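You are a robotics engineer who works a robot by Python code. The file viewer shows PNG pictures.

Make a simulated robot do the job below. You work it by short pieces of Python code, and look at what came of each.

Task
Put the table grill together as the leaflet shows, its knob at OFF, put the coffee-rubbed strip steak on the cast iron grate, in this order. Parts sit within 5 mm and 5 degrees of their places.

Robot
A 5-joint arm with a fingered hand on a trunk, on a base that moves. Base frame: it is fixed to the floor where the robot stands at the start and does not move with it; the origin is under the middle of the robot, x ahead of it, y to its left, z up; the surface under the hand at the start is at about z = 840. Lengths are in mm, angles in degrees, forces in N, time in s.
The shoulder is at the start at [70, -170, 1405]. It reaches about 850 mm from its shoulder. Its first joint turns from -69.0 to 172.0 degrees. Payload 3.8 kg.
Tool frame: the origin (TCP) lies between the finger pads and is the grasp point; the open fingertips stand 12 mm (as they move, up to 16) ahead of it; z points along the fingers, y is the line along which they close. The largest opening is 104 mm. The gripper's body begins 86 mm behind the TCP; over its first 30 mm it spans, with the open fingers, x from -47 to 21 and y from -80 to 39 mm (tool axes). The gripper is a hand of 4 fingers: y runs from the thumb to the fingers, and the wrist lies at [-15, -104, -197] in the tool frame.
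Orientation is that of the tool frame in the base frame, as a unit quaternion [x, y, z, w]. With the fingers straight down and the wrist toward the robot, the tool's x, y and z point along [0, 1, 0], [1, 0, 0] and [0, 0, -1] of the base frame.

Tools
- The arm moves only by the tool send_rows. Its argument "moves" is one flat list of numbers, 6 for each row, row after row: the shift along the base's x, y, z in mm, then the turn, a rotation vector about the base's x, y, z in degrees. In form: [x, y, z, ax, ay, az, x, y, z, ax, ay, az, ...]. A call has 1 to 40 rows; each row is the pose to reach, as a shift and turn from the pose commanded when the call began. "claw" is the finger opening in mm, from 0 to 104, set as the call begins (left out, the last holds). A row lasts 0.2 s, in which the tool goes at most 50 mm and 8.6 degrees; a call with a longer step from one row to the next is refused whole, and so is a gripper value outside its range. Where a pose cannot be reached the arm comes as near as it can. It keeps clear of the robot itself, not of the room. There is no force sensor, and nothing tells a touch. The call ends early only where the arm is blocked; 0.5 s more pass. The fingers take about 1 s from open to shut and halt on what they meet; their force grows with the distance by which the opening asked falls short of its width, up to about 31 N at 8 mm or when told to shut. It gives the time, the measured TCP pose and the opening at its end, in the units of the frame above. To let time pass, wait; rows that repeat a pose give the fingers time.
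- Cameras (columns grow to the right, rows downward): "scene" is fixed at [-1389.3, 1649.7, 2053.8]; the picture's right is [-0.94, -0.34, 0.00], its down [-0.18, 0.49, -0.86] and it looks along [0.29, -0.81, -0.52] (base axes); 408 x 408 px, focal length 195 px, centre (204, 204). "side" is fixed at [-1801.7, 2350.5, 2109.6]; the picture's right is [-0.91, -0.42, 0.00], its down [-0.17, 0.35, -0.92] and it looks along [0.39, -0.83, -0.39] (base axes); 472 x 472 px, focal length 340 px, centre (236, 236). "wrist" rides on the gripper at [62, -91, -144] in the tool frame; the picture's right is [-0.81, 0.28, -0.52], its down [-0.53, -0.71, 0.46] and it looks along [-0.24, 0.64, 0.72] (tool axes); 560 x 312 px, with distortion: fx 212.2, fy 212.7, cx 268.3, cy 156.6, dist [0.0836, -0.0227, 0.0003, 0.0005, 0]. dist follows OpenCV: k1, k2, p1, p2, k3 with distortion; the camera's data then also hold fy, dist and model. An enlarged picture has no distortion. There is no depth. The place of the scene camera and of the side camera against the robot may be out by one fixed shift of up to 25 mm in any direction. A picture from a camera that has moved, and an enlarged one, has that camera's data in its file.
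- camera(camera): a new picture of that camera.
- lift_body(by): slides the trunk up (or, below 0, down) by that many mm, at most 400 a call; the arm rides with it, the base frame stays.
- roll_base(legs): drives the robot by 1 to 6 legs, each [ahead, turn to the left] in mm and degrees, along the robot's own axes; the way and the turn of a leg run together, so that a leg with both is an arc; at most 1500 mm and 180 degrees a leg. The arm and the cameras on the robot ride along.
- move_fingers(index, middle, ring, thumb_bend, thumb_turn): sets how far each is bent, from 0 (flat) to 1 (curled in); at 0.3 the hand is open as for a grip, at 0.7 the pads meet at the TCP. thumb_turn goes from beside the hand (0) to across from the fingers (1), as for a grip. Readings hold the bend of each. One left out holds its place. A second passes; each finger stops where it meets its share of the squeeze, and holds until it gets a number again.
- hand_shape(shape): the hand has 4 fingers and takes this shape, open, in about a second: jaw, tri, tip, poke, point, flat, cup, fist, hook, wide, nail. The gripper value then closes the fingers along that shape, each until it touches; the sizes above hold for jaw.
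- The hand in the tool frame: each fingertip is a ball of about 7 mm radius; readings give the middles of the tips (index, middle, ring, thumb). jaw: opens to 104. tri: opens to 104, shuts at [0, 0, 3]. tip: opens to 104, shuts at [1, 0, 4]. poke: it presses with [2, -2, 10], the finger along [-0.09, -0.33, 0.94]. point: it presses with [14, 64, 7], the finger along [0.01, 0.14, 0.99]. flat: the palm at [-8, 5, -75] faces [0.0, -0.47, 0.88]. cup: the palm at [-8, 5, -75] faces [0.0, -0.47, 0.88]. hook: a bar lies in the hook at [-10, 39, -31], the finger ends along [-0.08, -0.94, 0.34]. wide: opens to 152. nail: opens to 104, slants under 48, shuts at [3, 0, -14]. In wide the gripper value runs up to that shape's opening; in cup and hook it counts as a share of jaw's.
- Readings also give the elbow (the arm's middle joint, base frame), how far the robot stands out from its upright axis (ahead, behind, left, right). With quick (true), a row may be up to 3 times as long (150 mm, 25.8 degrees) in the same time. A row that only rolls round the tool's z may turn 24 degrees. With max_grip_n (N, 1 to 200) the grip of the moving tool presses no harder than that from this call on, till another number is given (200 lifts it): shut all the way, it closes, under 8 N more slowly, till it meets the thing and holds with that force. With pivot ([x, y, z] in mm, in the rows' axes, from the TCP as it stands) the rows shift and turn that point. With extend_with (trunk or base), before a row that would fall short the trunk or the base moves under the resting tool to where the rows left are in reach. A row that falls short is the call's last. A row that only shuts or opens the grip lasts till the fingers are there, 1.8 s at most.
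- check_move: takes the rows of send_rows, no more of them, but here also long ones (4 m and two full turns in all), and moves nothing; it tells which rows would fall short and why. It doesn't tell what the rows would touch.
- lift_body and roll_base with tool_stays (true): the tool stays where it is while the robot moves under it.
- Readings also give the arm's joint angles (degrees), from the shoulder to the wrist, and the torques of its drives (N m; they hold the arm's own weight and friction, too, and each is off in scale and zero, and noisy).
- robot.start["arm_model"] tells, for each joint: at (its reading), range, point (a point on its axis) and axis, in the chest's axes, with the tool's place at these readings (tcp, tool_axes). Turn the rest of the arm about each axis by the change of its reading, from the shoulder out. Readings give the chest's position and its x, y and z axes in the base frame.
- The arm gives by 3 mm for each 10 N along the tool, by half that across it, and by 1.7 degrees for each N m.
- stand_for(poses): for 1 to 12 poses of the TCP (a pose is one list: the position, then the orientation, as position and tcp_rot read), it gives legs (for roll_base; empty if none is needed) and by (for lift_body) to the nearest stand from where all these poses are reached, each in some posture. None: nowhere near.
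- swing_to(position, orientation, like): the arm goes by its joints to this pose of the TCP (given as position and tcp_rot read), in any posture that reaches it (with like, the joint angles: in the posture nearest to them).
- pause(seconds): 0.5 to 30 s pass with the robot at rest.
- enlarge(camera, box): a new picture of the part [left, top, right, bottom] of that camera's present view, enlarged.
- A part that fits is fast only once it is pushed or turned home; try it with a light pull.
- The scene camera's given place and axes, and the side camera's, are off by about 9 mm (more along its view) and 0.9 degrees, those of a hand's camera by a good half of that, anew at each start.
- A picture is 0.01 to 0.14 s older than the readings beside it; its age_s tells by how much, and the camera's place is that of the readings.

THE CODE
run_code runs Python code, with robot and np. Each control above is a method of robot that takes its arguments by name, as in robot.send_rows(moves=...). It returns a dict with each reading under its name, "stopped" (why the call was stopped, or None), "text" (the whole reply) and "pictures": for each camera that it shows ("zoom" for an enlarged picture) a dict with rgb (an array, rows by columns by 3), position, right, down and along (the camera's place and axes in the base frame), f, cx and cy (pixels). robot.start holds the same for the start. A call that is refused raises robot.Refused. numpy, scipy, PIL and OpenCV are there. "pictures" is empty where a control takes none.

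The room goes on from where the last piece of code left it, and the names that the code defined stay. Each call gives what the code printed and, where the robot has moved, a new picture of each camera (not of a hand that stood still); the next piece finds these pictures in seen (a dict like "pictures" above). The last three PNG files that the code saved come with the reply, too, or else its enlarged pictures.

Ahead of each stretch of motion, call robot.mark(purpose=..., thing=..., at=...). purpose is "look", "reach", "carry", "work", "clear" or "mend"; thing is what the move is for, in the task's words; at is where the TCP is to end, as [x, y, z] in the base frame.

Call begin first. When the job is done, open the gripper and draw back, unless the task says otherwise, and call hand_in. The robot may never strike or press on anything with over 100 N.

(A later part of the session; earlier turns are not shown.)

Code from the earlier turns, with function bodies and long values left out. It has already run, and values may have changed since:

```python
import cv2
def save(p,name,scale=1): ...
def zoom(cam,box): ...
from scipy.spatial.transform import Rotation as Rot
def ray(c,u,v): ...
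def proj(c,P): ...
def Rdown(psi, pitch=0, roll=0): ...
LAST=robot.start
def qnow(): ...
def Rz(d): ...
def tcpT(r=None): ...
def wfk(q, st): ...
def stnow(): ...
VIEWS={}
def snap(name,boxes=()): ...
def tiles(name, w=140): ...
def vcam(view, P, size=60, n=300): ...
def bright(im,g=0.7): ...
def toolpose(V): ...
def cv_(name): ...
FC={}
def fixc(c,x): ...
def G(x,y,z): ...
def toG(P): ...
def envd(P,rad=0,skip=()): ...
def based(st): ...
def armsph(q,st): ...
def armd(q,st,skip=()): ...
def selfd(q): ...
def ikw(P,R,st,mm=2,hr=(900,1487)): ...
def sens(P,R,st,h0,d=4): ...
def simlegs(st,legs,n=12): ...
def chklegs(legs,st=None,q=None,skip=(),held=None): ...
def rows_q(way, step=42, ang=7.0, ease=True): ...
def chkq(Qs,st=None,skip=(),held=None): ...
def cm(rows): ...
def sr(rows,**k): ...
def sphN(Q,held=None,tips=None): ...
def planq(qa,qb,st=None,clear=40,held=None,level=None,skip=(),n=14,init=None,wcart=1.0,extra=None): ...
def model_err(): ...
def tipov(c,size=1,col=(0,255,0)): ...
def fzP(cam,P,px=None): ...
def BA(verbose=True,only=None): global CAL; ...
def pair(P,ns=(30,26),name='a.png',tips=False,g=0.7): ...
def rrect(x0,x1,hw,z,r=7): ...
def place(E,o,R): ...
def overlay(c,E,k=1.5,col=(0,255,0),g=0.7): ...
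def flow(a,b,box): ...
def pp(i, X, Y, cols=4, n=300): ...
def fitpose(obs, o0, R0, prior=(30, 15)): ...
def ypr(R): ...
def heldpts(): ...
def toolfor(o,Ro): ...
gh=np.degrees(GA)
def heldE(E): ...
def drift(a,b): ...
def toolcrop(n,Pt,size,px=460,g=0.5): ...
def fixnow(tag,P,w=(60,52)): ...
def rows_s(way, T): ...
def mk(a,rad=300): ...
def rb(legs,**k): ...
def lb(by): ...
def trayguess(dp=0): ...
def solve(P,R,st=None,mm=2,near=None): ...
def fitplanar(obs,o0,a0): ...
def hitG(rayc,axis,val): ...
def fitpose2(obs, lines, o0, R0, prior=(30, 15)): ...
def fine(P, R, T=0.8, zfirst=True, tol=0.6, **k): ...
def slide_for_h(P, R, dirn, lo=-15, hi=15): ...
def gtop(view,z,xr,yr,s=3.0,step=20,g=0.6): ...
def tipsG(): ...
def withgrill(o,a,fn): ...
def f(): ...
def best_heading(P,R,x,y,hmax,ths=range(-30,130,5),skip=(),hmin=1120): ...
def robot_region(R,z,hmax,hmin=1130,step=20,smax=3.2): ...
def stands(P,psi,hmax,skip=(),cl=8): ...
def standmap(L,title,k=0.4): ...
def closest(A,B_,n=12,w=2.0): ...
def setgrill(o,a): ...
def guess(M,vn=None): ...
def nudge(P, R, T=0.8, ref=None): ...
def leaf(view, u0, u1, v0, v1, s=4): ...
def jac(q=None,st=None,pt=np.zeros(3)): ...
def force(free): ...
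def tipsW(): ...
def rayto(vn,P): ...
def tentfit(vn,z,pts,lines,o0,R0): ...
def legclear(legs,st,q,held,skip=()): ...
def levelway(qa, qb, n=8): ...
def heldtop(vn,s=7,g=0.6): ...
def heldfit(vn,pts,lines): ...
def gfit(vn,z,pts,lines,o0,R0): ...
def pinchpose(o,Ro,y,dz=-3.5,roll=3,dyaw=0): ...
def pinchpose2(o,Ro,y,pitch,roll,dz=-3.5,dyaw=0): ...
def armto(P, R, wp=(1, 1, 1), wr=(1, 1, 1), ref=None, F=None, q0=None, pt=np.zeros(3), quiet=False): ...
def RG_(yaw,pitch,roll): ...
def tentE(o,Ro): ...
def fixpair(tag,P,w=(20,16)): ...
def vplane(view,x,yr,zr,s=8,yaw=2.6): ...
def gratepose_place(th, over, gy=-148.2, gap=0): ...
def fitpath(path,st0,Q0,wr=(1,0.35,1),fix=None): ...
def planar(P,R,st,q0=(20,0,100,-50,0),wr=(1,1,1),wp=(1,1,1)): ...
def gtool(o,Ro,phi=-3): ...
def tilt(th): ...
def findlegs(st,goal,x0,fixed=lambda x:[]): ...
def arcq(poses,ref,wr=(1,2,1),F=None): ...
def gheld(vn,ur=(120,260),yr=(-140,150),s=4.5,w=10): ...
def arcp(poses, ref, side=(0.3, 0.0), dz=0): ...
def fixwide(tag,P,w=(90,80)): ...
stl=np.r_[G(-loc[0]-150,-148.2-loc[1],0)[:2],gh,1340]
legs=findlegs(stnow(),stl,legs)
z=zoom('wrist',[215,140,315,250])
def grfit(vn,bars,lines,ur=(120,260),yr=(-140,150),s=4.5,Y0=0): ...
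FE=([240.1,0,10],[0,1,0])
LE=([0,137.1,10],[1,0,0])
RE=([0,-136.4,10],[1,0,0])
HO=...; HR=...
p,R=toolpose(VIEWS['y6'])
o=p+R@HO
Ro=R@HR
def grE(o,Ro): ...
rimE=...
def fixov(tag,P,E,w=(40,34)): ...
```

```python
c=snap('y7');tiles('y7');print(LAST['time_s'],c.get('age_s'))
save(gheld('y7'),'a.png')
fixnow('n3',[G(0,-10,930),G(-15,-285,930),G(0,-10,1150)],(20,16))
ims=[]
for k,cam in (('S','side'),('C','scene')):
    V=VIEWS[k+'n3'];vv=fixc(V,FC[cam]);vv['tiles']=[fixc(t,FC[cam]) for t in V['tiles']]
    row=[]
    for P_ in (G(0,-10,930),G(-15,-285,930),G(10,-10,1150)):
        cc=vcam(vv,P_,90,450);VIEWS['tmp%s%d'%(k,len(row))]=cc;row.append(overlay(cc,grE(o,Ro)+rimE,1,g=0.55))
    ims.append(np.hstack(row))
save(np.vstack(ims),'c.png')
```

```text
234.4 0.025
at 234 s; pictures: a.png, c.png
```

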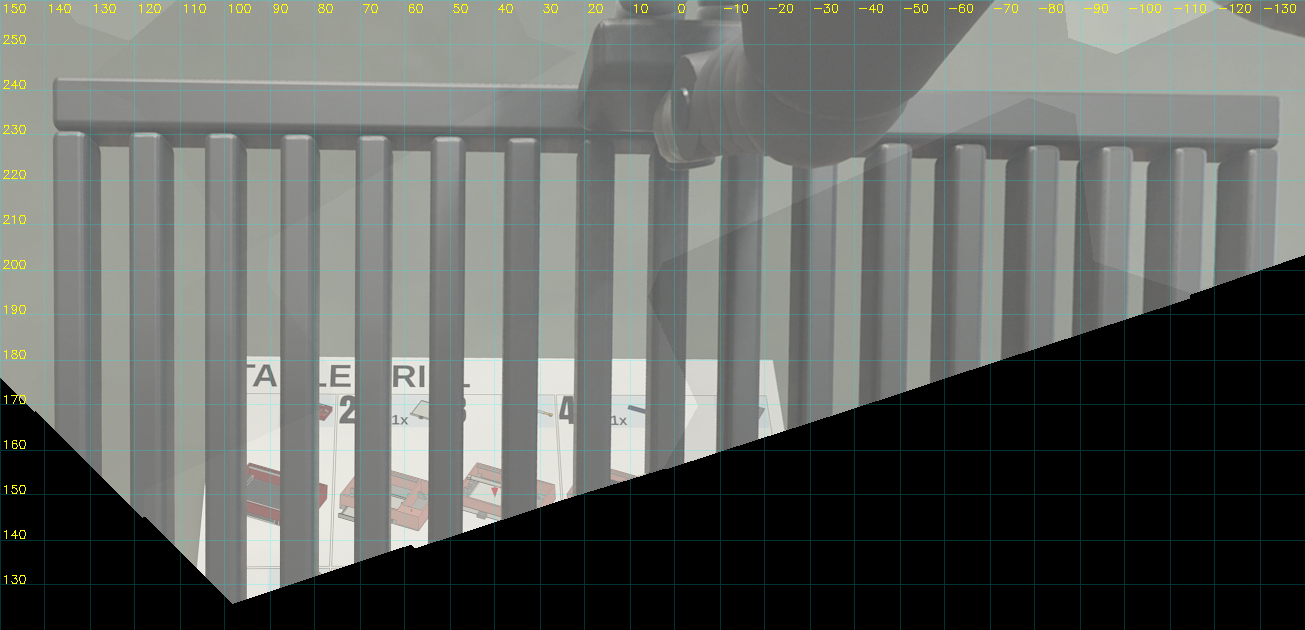

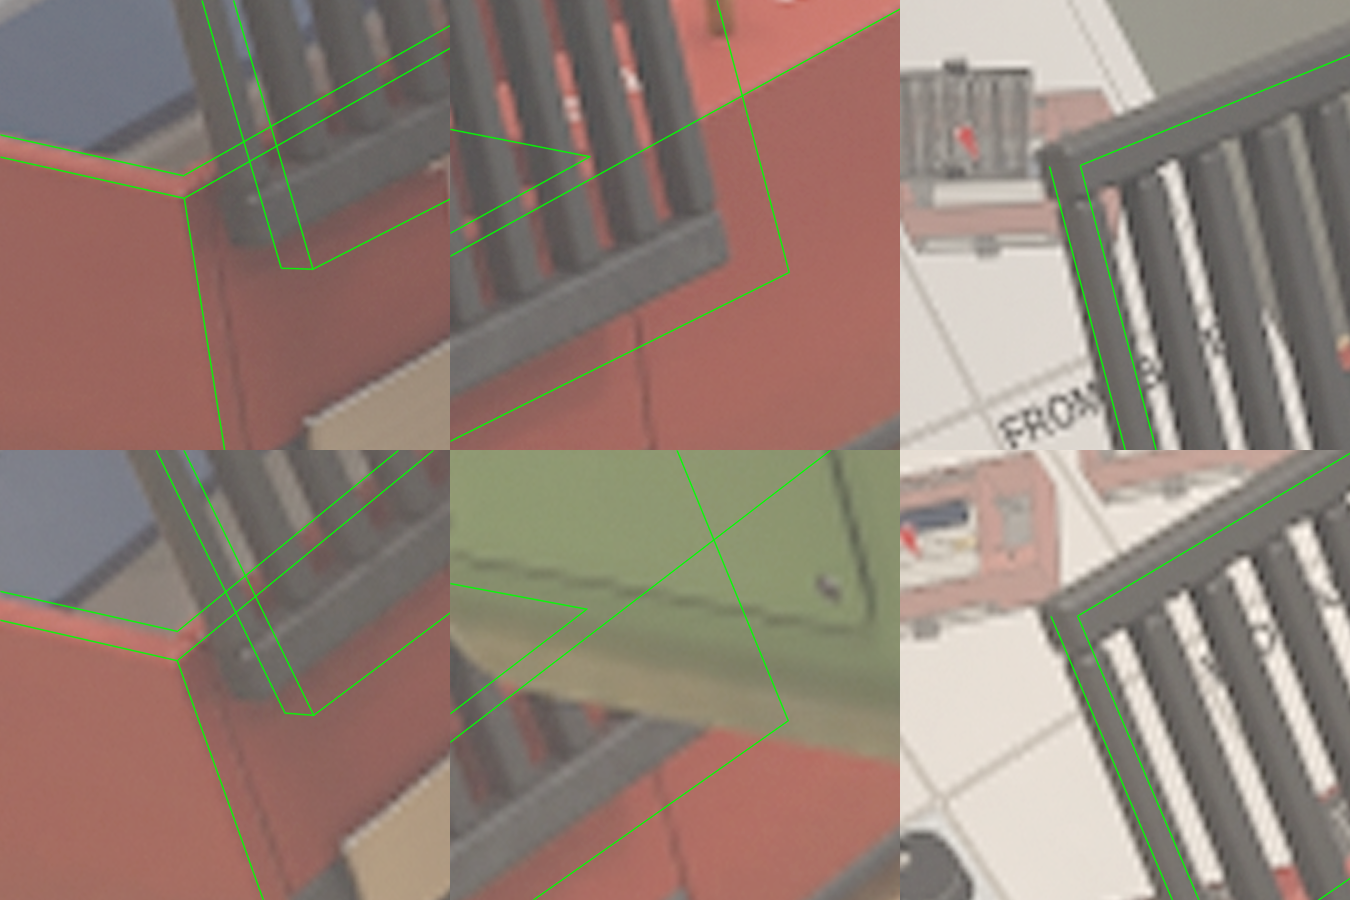

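```python
print(ypr(R@Rdown(0,0,0).T),ypr(tcpT()[1]@Rdown(0,0,0).T),ypr(wfk(qnow(),stnow())[1]@Rdown(0,0,0).T),p,tcpT()[0],wfk(qnow(),stnow())[0],LAST['chest axes'])
fixnow('n4',[p,G(-40,-148,925)],(20,16));ims=[]
for k,cam in (('S','side'),('C','scene')):
    V=VIEWS[k+'n4'];vv=fixc(V,FC[cam]);vv['tiles']=[fixc(t,FC[cam]) for t in V['tiles']]
    C=lambda u,y,w:o+Ro@[u,y,w]
    lugE=[(C(u,y,10),C(u,y,35)) for u in (0,10,230,240) for y in (22,-22)]+[(C(u,22,35),C(u,-22,35)) for u in (0,10,230,240)]
    row=[]
    for P_ in (p,G(-40,-148,925)):
        cc=vcam(vv,P_,120,600);im=overlay(cc,grE(o,Ro)+lugE,1,g=0.55)
        for t in np.array(LAST['fingertips']):
            u=proj(cc,p+R@t);cv2.circle(im,(int(u[0]),int(u[1])),35,(255,255,0),1)
        row.append(im)
    ims.append(np.hstack(row))
save(np.vstack(ims),'c.png')
def fr(k,i,X,Y): return ray(VIEWS['tmp%s%d'%(k,i)],X,Y)
obs=[([0,137,0],fr('S',0,231,247),0.5),([0,-136.4,10],fr('S',1,280,262),0.5),([240,137,0],fr('S',2,136,149),0.5),([0,137,0],fr('C',0,236,248),0.5),([240,137,0],fr('C',2,140,156),0.5)]
o3,R3=fitpose2([(np.array(m)-[235,0,20],r,s) for m,r,s in obs],[],o+Ro@[235,0,20],Ro,prior=(3,3));print(toG(o3),toG(o3-R3@[235,0,20]),np.degrees(Rot.from_matrix(Ro.T@R3).as_rotvec()))
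```

```text
[  3.19 -78.57  -1.07] [  2.87 -78.52  -0.57] [  3.27 -78.7   -1.16] [ 293.35  350.12 1162.17] [ 294.2  350.9 1161.3] [ 294.31  351.02 1163.7 ] [[0.9995, 0.0321, -0.001], [-0.0321, 0.9995, 0.0007], [0.0011, -0.0006, 1.0]]
res [1.7 0.5 1.2 0.2 1.8] [] sd [1.54 1.2  0.82 0.13 0.23 0.21]
[   4.25 -148.23 1159.38] [ -10.08 -147.57  923.96] [ 0.46 -2.77 -0.13]
at 234 s; pictures: c.png
```

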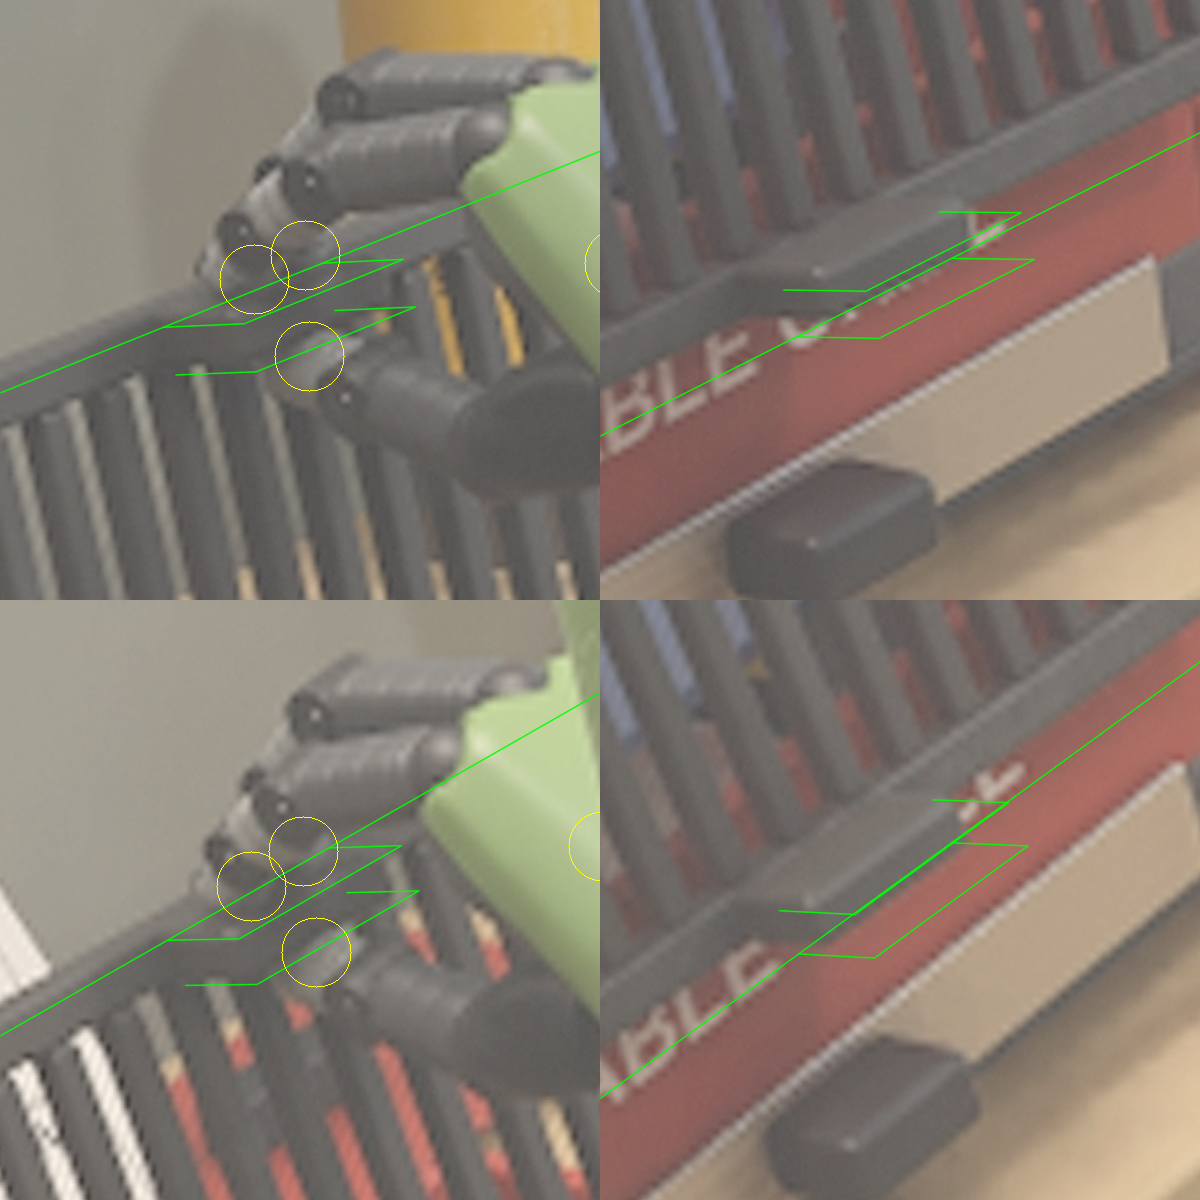

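```python
HR=(Rot.from_euler('y',3,degrees=True).as_matrix()@Rdown(0,0,0)).T;HO=np.array([0,-2,3.3])-HR@[235,0,24]
p,R=toolpose(VIEWS['y6']);print(toG(p+R@[0,-2,3.3]))
poses=[gratepose_place(t,ov,-148.4) for t,ov in ((79,17),(69,19),(58,20),(46,21),(33,21),(20,21))]
W=arcp(poses,(p,R),side=(-0.1,0.0))
rows,Qs=rows_s(W,3.6);print(np.linalg.norm(np.diff(rows[:,3:],axis=0),axis=1).max());chkq(Qs,skip=('grate','lug1','lug2'));cm(rows)
```

```text
[  -2.02 -148.1  1159.56]
[-14.5   0.4 132.   -4.4   0.2] dpos [-0.   0.1  0. ] drot [-0.1 -0.  -0.2] 7
[ -6.3   0.2 131.7 -22.2   0.2] dpos [ 0.  -0.3  0. ] drot [-0.1 -0.  -0.3] 14
[  3.1   0.  128.1 -39.1   0.1] dpos [ 0.  -0.3 -0. ] drot [ 0.   0.  -0.4] 13
[ 12.6  -0.1 120.7 -53.2   0. ] dpos [-0.   0.1  0. ] drot [ 0.1  0.  -0.4] 9
[ 21.9  -0.1 109.2 -64.    0. ] dpos [-0.   0.1  0. ] drot [ 0.1  0.  -0.3] 4
[ 30.2  -0.1  94.6 -70.6   0. ] dpos [-0.   0.1  0. ] drot [ 0.1  0.  -0.3] 6
6.894086547870392
n 18 arm (152.2, 'grear') tips/held (100.2, 'grear') self -9 margin 11.0 end [ 492.9  358.5 1041. ]
every row is in reach
fingertips at the last pose, as now bent (base frame): [[500.0, 368.0, 1038.0], [501.0, 351.0, 1037.0], [471.0, 334.0, 1100.0], [481.0, 359.0, 1033.0]]
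at 234 s; pictures: scene, wrist, side
```

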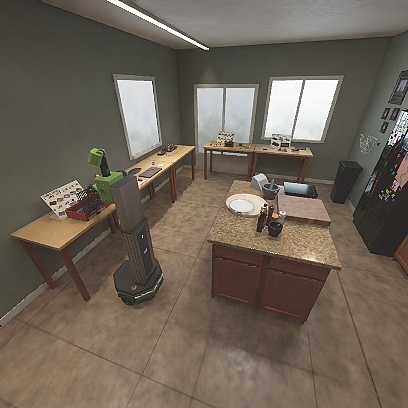

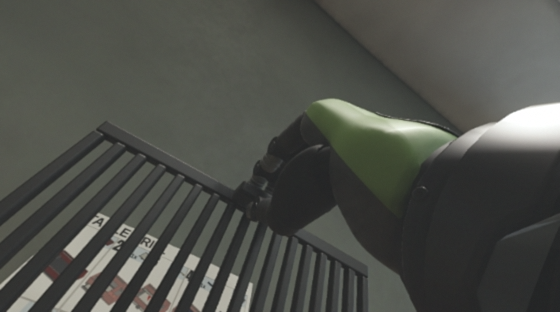

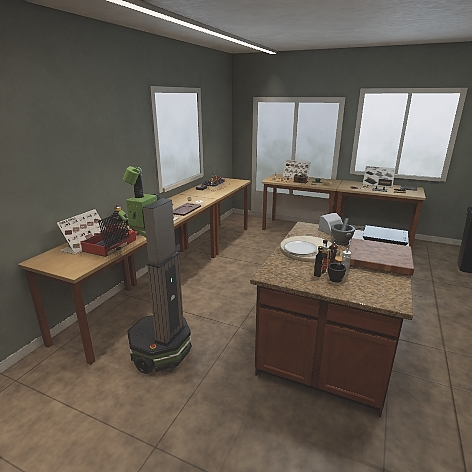

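```python
import inspect
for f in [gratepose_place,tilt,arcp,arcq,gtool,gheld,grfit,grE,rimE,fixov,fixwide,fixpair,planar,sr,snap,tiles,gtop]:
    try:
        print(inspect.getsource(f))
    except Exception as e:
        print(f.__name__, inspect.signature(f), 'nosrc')
print(np.round(np.array(rows).reshape(-1,6),1))
print(qnow(),stnow())
```

```text
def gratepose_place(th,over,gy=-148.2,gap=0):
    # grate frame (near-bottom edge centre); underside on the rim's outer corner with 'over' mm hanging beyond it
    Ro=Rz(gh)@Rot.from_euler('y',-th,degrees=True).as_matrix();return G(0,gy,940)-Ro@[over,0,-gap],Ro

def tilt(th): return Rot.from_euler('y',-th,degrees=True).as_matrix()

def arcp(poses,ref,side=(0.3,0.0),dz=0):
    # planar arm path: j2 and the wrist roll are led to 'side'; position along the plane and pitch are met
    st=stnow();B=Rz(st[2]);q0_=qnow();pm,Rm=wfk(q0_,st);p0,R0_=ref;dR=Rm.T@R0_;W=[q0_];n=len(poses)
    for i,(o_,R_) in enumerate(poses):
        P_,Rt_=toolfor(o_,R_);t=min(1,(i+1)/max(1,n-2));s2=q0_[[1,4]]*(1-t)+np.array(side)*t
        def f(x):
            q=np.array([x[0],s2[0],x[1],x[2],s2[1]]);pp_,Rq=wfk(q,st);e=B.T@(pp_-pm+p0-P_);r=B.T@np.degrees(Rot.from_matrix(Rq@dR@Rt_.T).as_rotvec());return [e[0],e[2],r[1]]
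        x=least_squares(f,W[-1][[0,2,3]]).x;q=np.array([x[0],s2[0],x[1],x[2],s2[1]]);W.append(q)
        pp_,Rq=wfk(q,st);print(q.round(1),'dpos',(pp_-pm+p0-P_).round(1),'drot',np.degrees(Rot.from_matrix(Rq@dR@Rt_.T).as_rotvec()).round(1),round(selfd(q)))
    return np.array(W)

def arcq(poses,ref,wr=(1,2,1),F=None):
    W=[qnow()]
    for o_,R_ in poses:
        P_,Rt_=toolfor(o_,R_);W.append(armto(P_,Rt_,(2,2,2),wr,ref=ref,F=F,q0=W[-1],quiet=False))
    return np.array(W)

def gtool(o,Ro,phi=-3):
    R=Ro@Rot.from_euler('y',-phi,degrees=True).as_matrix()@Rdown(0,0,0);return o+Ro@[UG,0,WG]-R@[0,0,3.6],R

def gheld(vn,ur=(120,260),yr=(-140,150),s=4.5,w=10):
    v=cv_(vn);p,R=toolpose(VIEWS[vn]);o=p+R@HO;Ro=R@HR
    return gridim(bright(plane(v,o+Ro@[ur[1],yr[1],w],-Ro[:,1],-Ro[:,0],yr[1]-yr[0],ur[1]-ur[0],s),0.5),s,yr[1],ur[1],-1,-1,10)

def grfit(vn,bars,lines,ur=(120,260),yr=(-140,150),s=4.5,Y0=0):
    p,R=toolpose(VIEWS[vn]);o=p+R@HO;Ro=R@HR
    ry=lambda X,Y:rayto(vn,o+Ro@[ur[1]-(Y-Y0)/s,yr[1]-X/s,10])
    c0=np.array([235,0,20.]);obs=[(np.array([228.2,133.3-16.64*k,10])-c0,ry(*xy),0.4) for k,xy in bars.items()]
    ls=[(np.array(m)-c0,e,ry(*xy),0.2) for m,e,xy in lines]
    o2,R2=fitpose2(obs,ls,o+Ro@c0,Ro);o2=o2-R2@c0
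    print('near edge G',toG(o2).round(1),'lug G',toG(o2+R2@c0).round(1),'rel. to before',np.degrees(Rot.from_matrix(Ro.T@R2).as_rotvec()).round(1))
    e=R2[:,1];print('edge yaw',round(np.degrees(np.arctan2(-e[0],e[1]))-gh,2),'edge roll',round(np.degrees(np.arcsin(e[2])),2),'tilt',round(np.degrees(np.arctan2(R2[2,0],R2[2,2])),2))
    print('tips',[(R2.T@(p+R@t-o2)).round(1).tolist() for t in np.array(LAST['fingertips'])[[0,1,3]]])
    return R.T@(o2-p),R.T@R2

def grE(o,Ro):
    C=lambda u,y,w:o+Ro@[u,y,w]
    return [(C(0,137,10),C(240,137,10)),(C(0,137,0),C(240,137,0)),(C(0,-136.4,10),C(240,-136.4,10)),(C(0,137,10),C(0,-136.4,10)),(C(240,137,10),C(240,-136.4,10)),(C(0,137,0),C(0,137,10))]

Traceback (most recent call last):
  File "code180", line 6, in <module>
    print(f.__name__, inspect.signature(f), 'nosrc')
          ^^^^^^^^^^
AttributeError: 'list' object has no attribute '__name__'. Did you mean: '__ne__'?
at 234 s; pictures: none, as the robot has not moved
```

```python
print(np.round(np.array(rows).reshape(-1,6),1))
print(qnow(),stnow())
```

```text
[[   0.5    0.    -0.    -0.     0.1   -0. ]
 [   3.8    0.1   -0.2   -0.     0.4   -0. ]
 [  11.5    0.3   -0.7   -0.     1.3   -0.1]
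 [  22.5    0.6   -0.8   -0.     3.    -0.1]
 [  35.1    1.    -2.4   -0.1    5.8   -0.2]
 [  48.8    1.4   -7.    -0.2    9.9   -0.2]
 [  64.7    1.9  -10.    -0.3   14.5   -0.3]
 [  84.9    2.6  -18.4   -0.5   20.1   -0.3]
 [ 105.9    3.6  -28.1   -0.7   26.2   -0.3]
 [ 127.8    4.8  -42.7   -0.9   33.1   -0.3]
 [ 148.     5.6  -58.1   -1.1   39.8   -0.3]
 [ 165.4    6.2  -75.8   -1.3   46.4   -0.3]
 [ 178.8    6.8  -90.7   -1.5   51.6   -0.3]
 [ 188.1    7.1 -104.    -1.7   55.9   -0.3]
 [ 193.8    7.4 -113.9   -1.8   58.9   -0.3]
 [ 197.     7.5 -119.9   -1.9   60.7   -0.3]
 [ 198.2    7.5 -122.5   -1.9   61.4   -0.3]
 [ 198.4    7.5 -122.9   -1.9   61.5   -0.3]]
[-18.3   0.5 133.    1.    0.3] [-185.6   490.2     1.84 1340.  ]
at 234 s; pictures: none, as the robot has not moved
```

```python
robot.mark(purpose="carry",thing="grate",at=[493,358,1041])
sr(rows)
snap('v1');tiles('v1')
save(gheld('v1',ur=(-20,260),yr=(-170,170),s=3.5),'a.png')
p,R=tcpT();o=p+R@HO;Ro=R@HR;print(toG(o).round(1),ypr(Rz(-gh)@Ro))
save(fixov('v1',G(100,-148,960),grE(o,Ro)+rimE,w=(70,60)),'b.png')
```

```text
{'stopped': None, 'time_s': 238.3, 'position': [490.6, 358.6, 1039.3], 'width': 2.4, 'joint angles': [30.0, -0.1, 0.0, 94.8, 0.0, -70.8, -0.3], 'robot x, y, heading': [-188.0, 489.0, 1.5], 'chest position': [-186.0, 490.6, 1339.9], 'joint torques': [21.45, -1.42, 1.53, 9.12, -0.16, 2.44, 0.14]}
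[ -21.  -146.4  932.6] [ -0.24 -20.    -0.05]
at 238 s; pictures: scene, wrist, side, a.png, b.png
```

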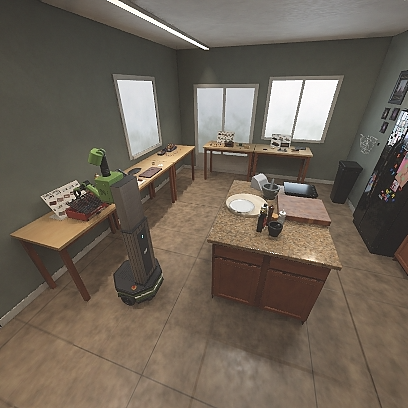

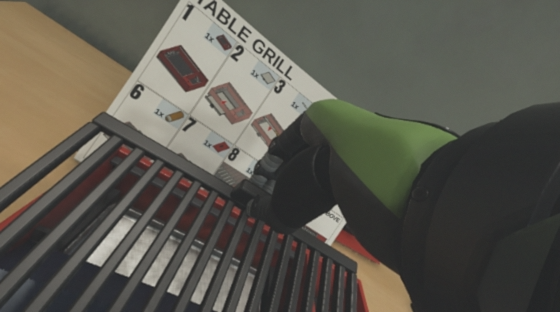

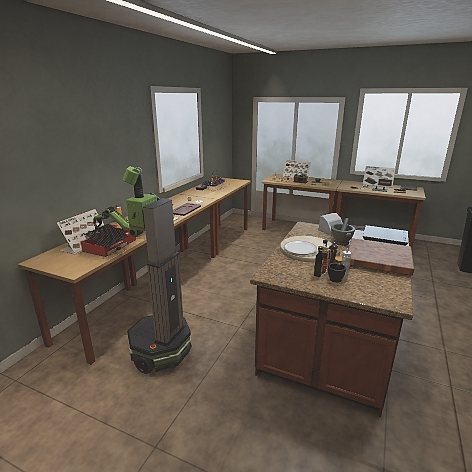

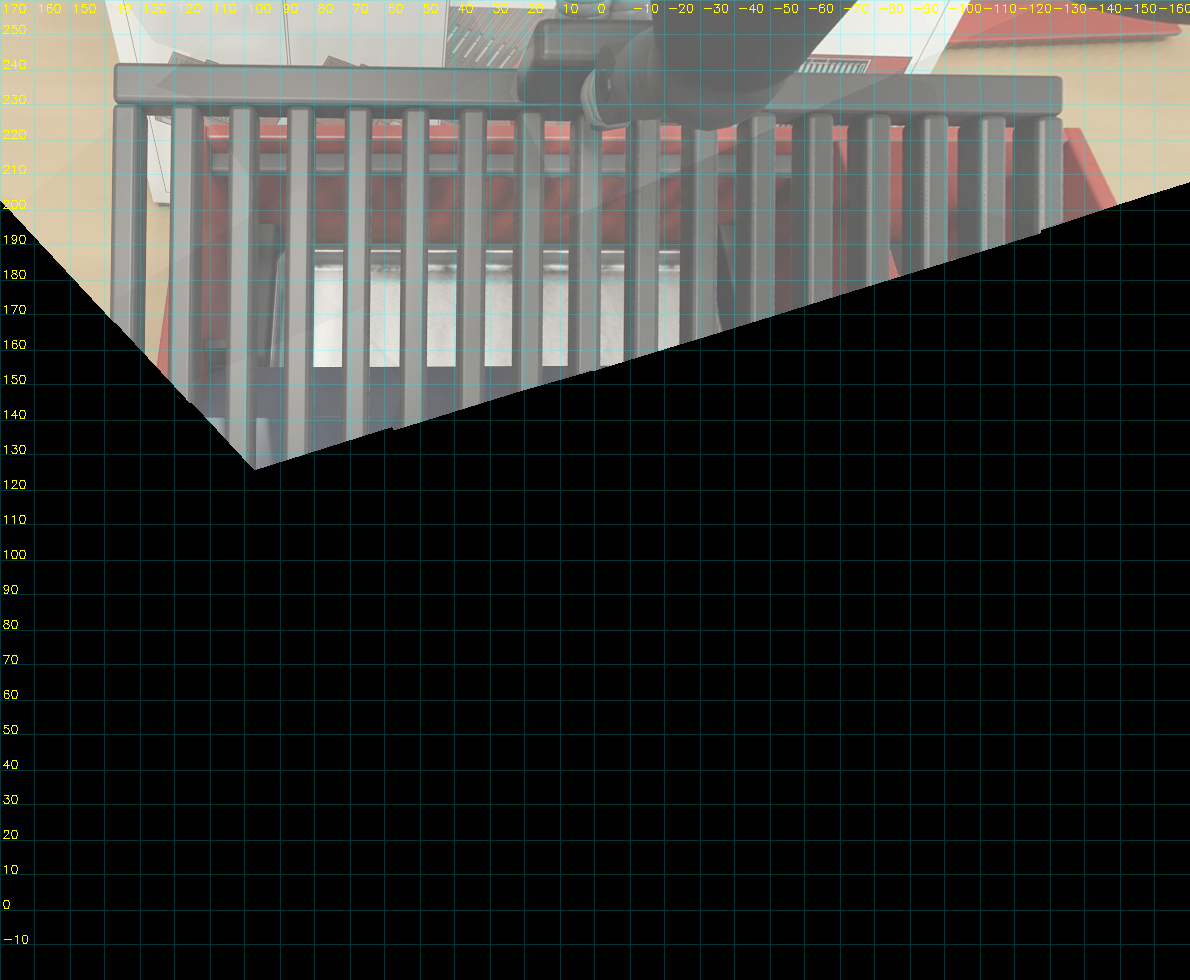

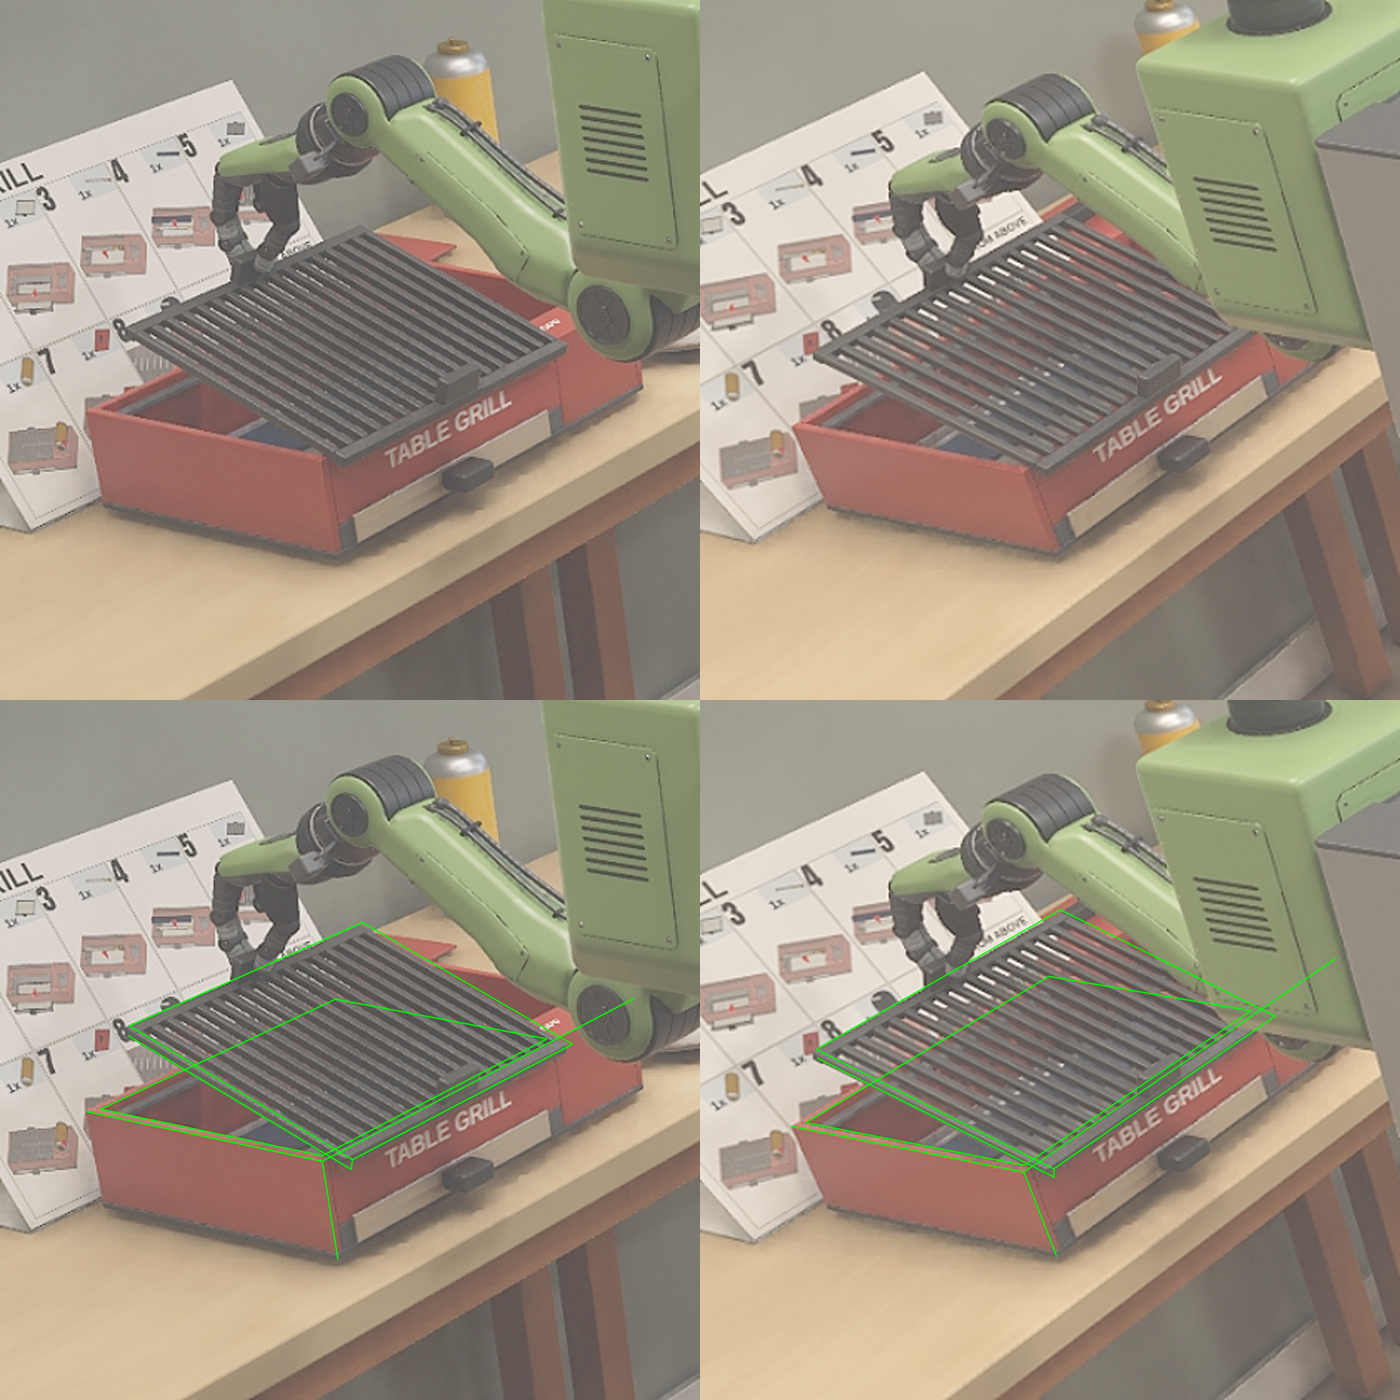

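```python
save(gheld('v1',ur=(120,260),yr=(-145,150),s=5),'a.png')
save(gtop(cv_('v1'),940,(140,280),(-420,20),s=3.5,step=10),'b.png')
save(fixov('v1b',G(0,-5,940),grE(o,Ro)+rimE,w=(16,14)),'c.png')
```

```text
at 238 s; pictures: a.png, b.png, c.png
```

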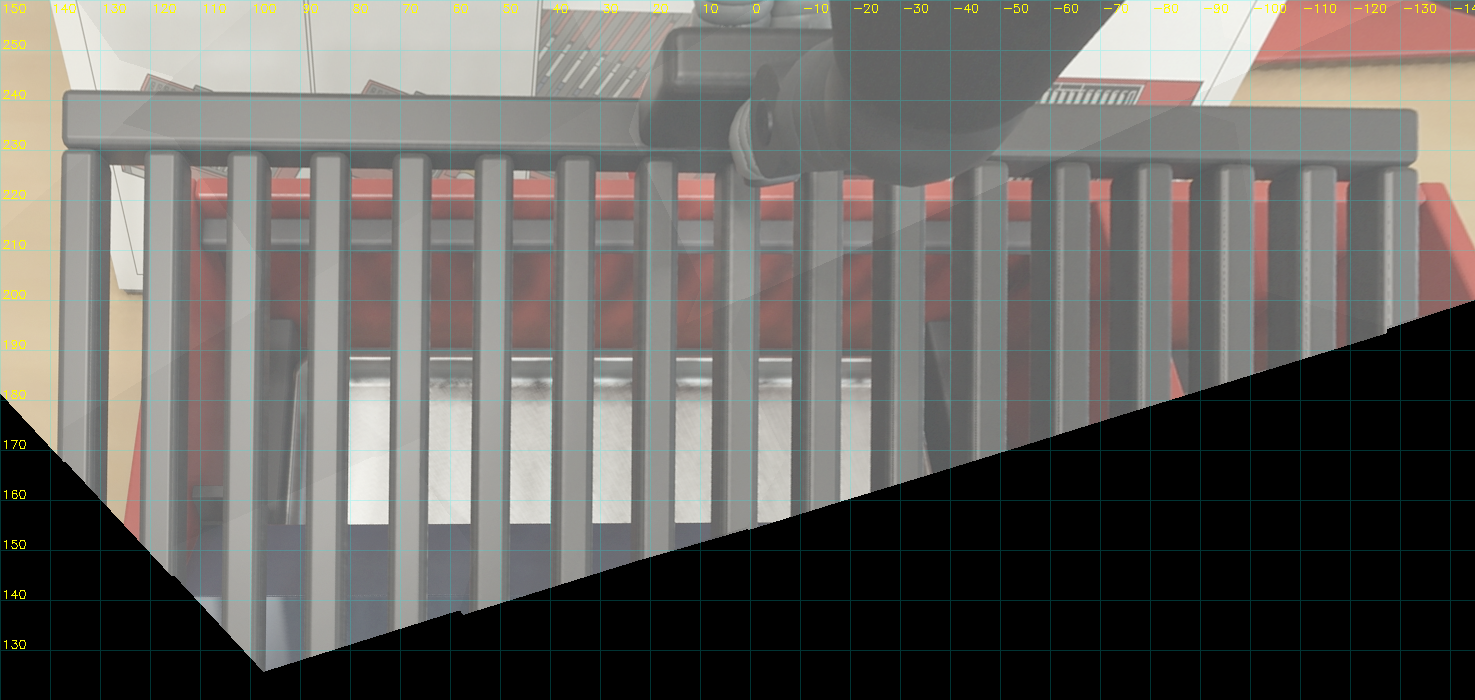

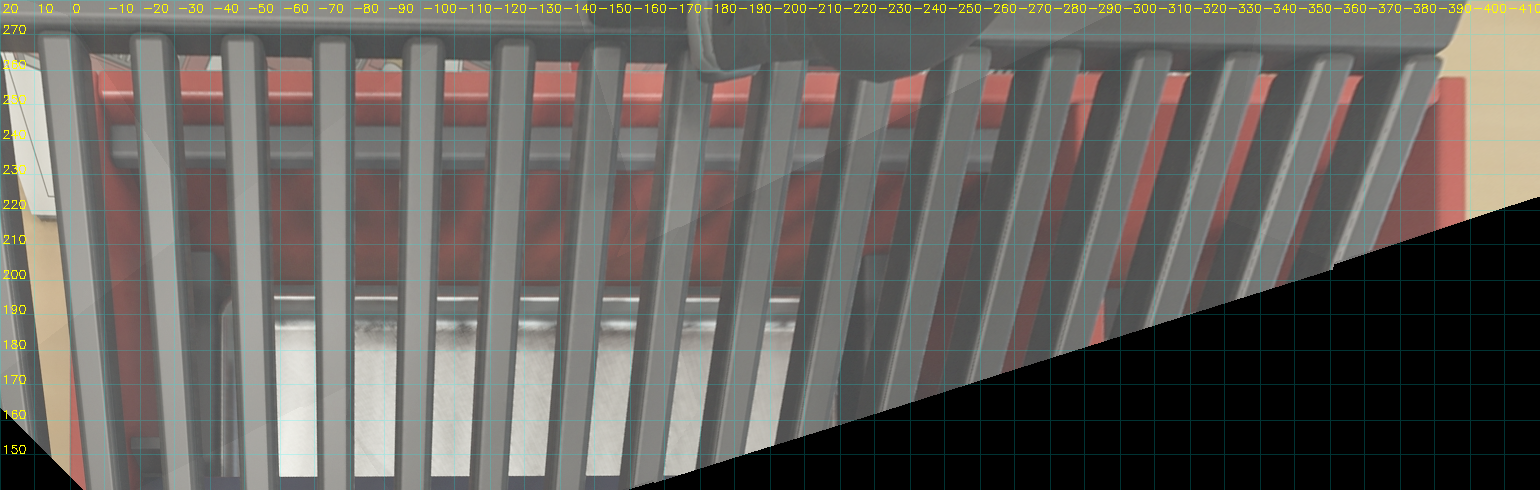

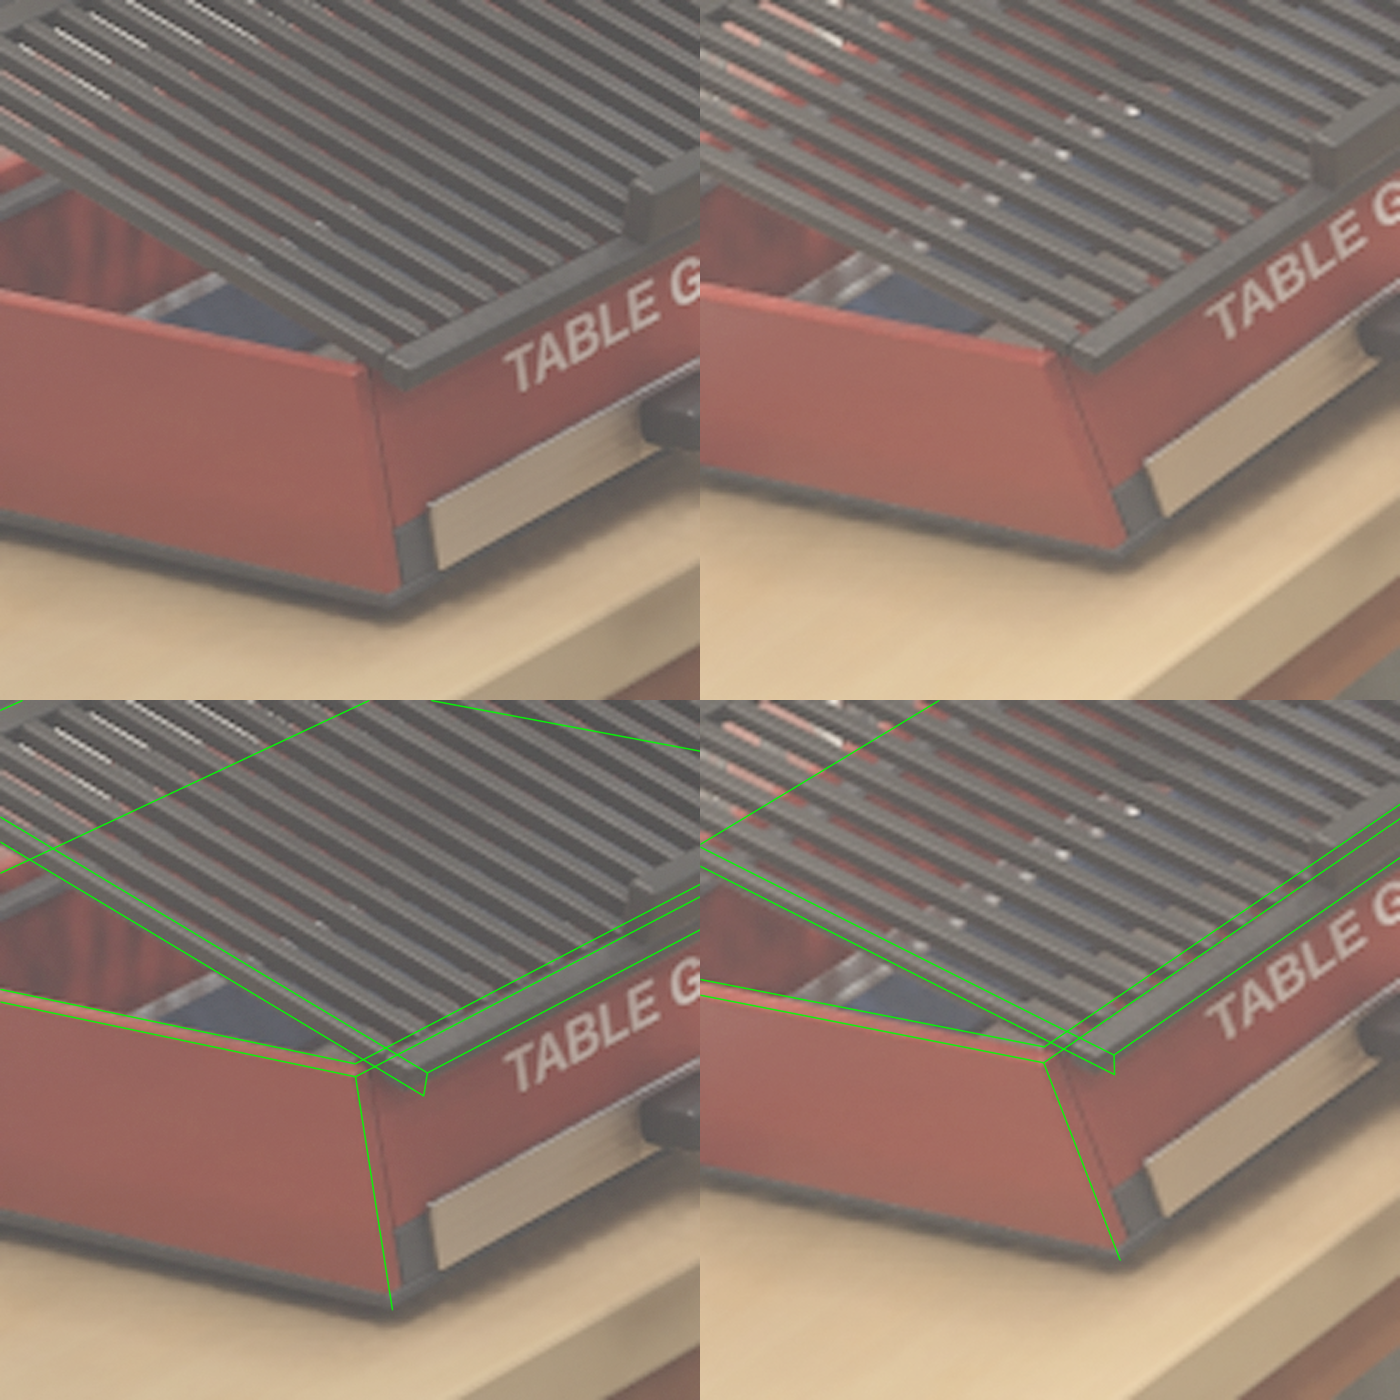

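```python
bars={0:(79,151),1:(163,152),2:(246,153),3:(329,154),4:(412,155),5:(494,156),6:(576,157),7:(659,158),11:(990,163),12:(1072,164),13:(1155,165),14:(1237,166),15:(1318,167),16:(1400,168)}
ln=lambda k,xy:((0,133.3-16.64*k,10),(1,0,0),xy)
lines=[ln(0,(76,450)),ln(2,(243,640)),ln(4,(409,600)),ln(6,(573,570)),ln(16,(1402,320)),ln(12,(1073,420)),ln(14,(1237,370))]
HOn,HRn=grfit('v1',bars,lines,ur=(120,260),yr=(-145,150),s=5)
p,R=toolpose(VIEWS['v1']);o2=p+R@HOn;R2=R@HRn
for u in (0,20,240): print(u,[toG(o2+R2@[u,y,0]).round(1) for y in (137,-136.4)])
fixnow('v1c',[G(0,-5,940)],(10,8))
ims=[]
for k,cam in (('S','side'),('C','scene')):
    t=fixc(VIEWS[k+'v1c']['tiles'][0],FC[cam]);kk=700/t['rgb'].shape[0]
    ims.append(np.vstack([cv2.resize(bright(t['rgb'],0.55),(700,700),interpolation=cv2.INTER_CUBIC),overlay(t,grE(o2,R2)+rimE,kk,g=0.55)[:700,:700]]))
save(np.hstack(ims),'a.png')
save(fixov('v1d',G(0,-288,940),grE(o2,R2)+rimE,w=(16,14)),'b.png')
```

```text
res [0.5 0.3 0.3 0.3 0.3 0.6 1.  0.9 0.5 0.6 0.4 0.5 0.7 0.7] [-0.4  1.8  0.9 -1.5  0.6  1.   0.3] sd [0.27 0.1  0.24 0.1  0.33 0.09]
near edge G [ -19.6 -144.1  932.8] lug G [ 194.7 -146.7 1031.1] rel. to before [ 0.3  0.3 -0.5]
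edge yaw -0.57 edge roll 0.29 tilt 19.77
tips [[246.2, 7.9, 24.4], [244.9, -5.7, 22.9], [224.7, 0.4, 27.2]]
0 [array([-18.3,  -7.1, 933.5]), array([ -21. , -280.5,  932.1])]
20 [array([  0.5,  -7.3, 940.3]), array([  -2.2, -280.7,  938.9])]
240 [array([ 207.6,   -9.8, 1014.7]), array([ 204.8, -283.2, 1013.3])]
at 238 s; pictures: a.png, b.png
```

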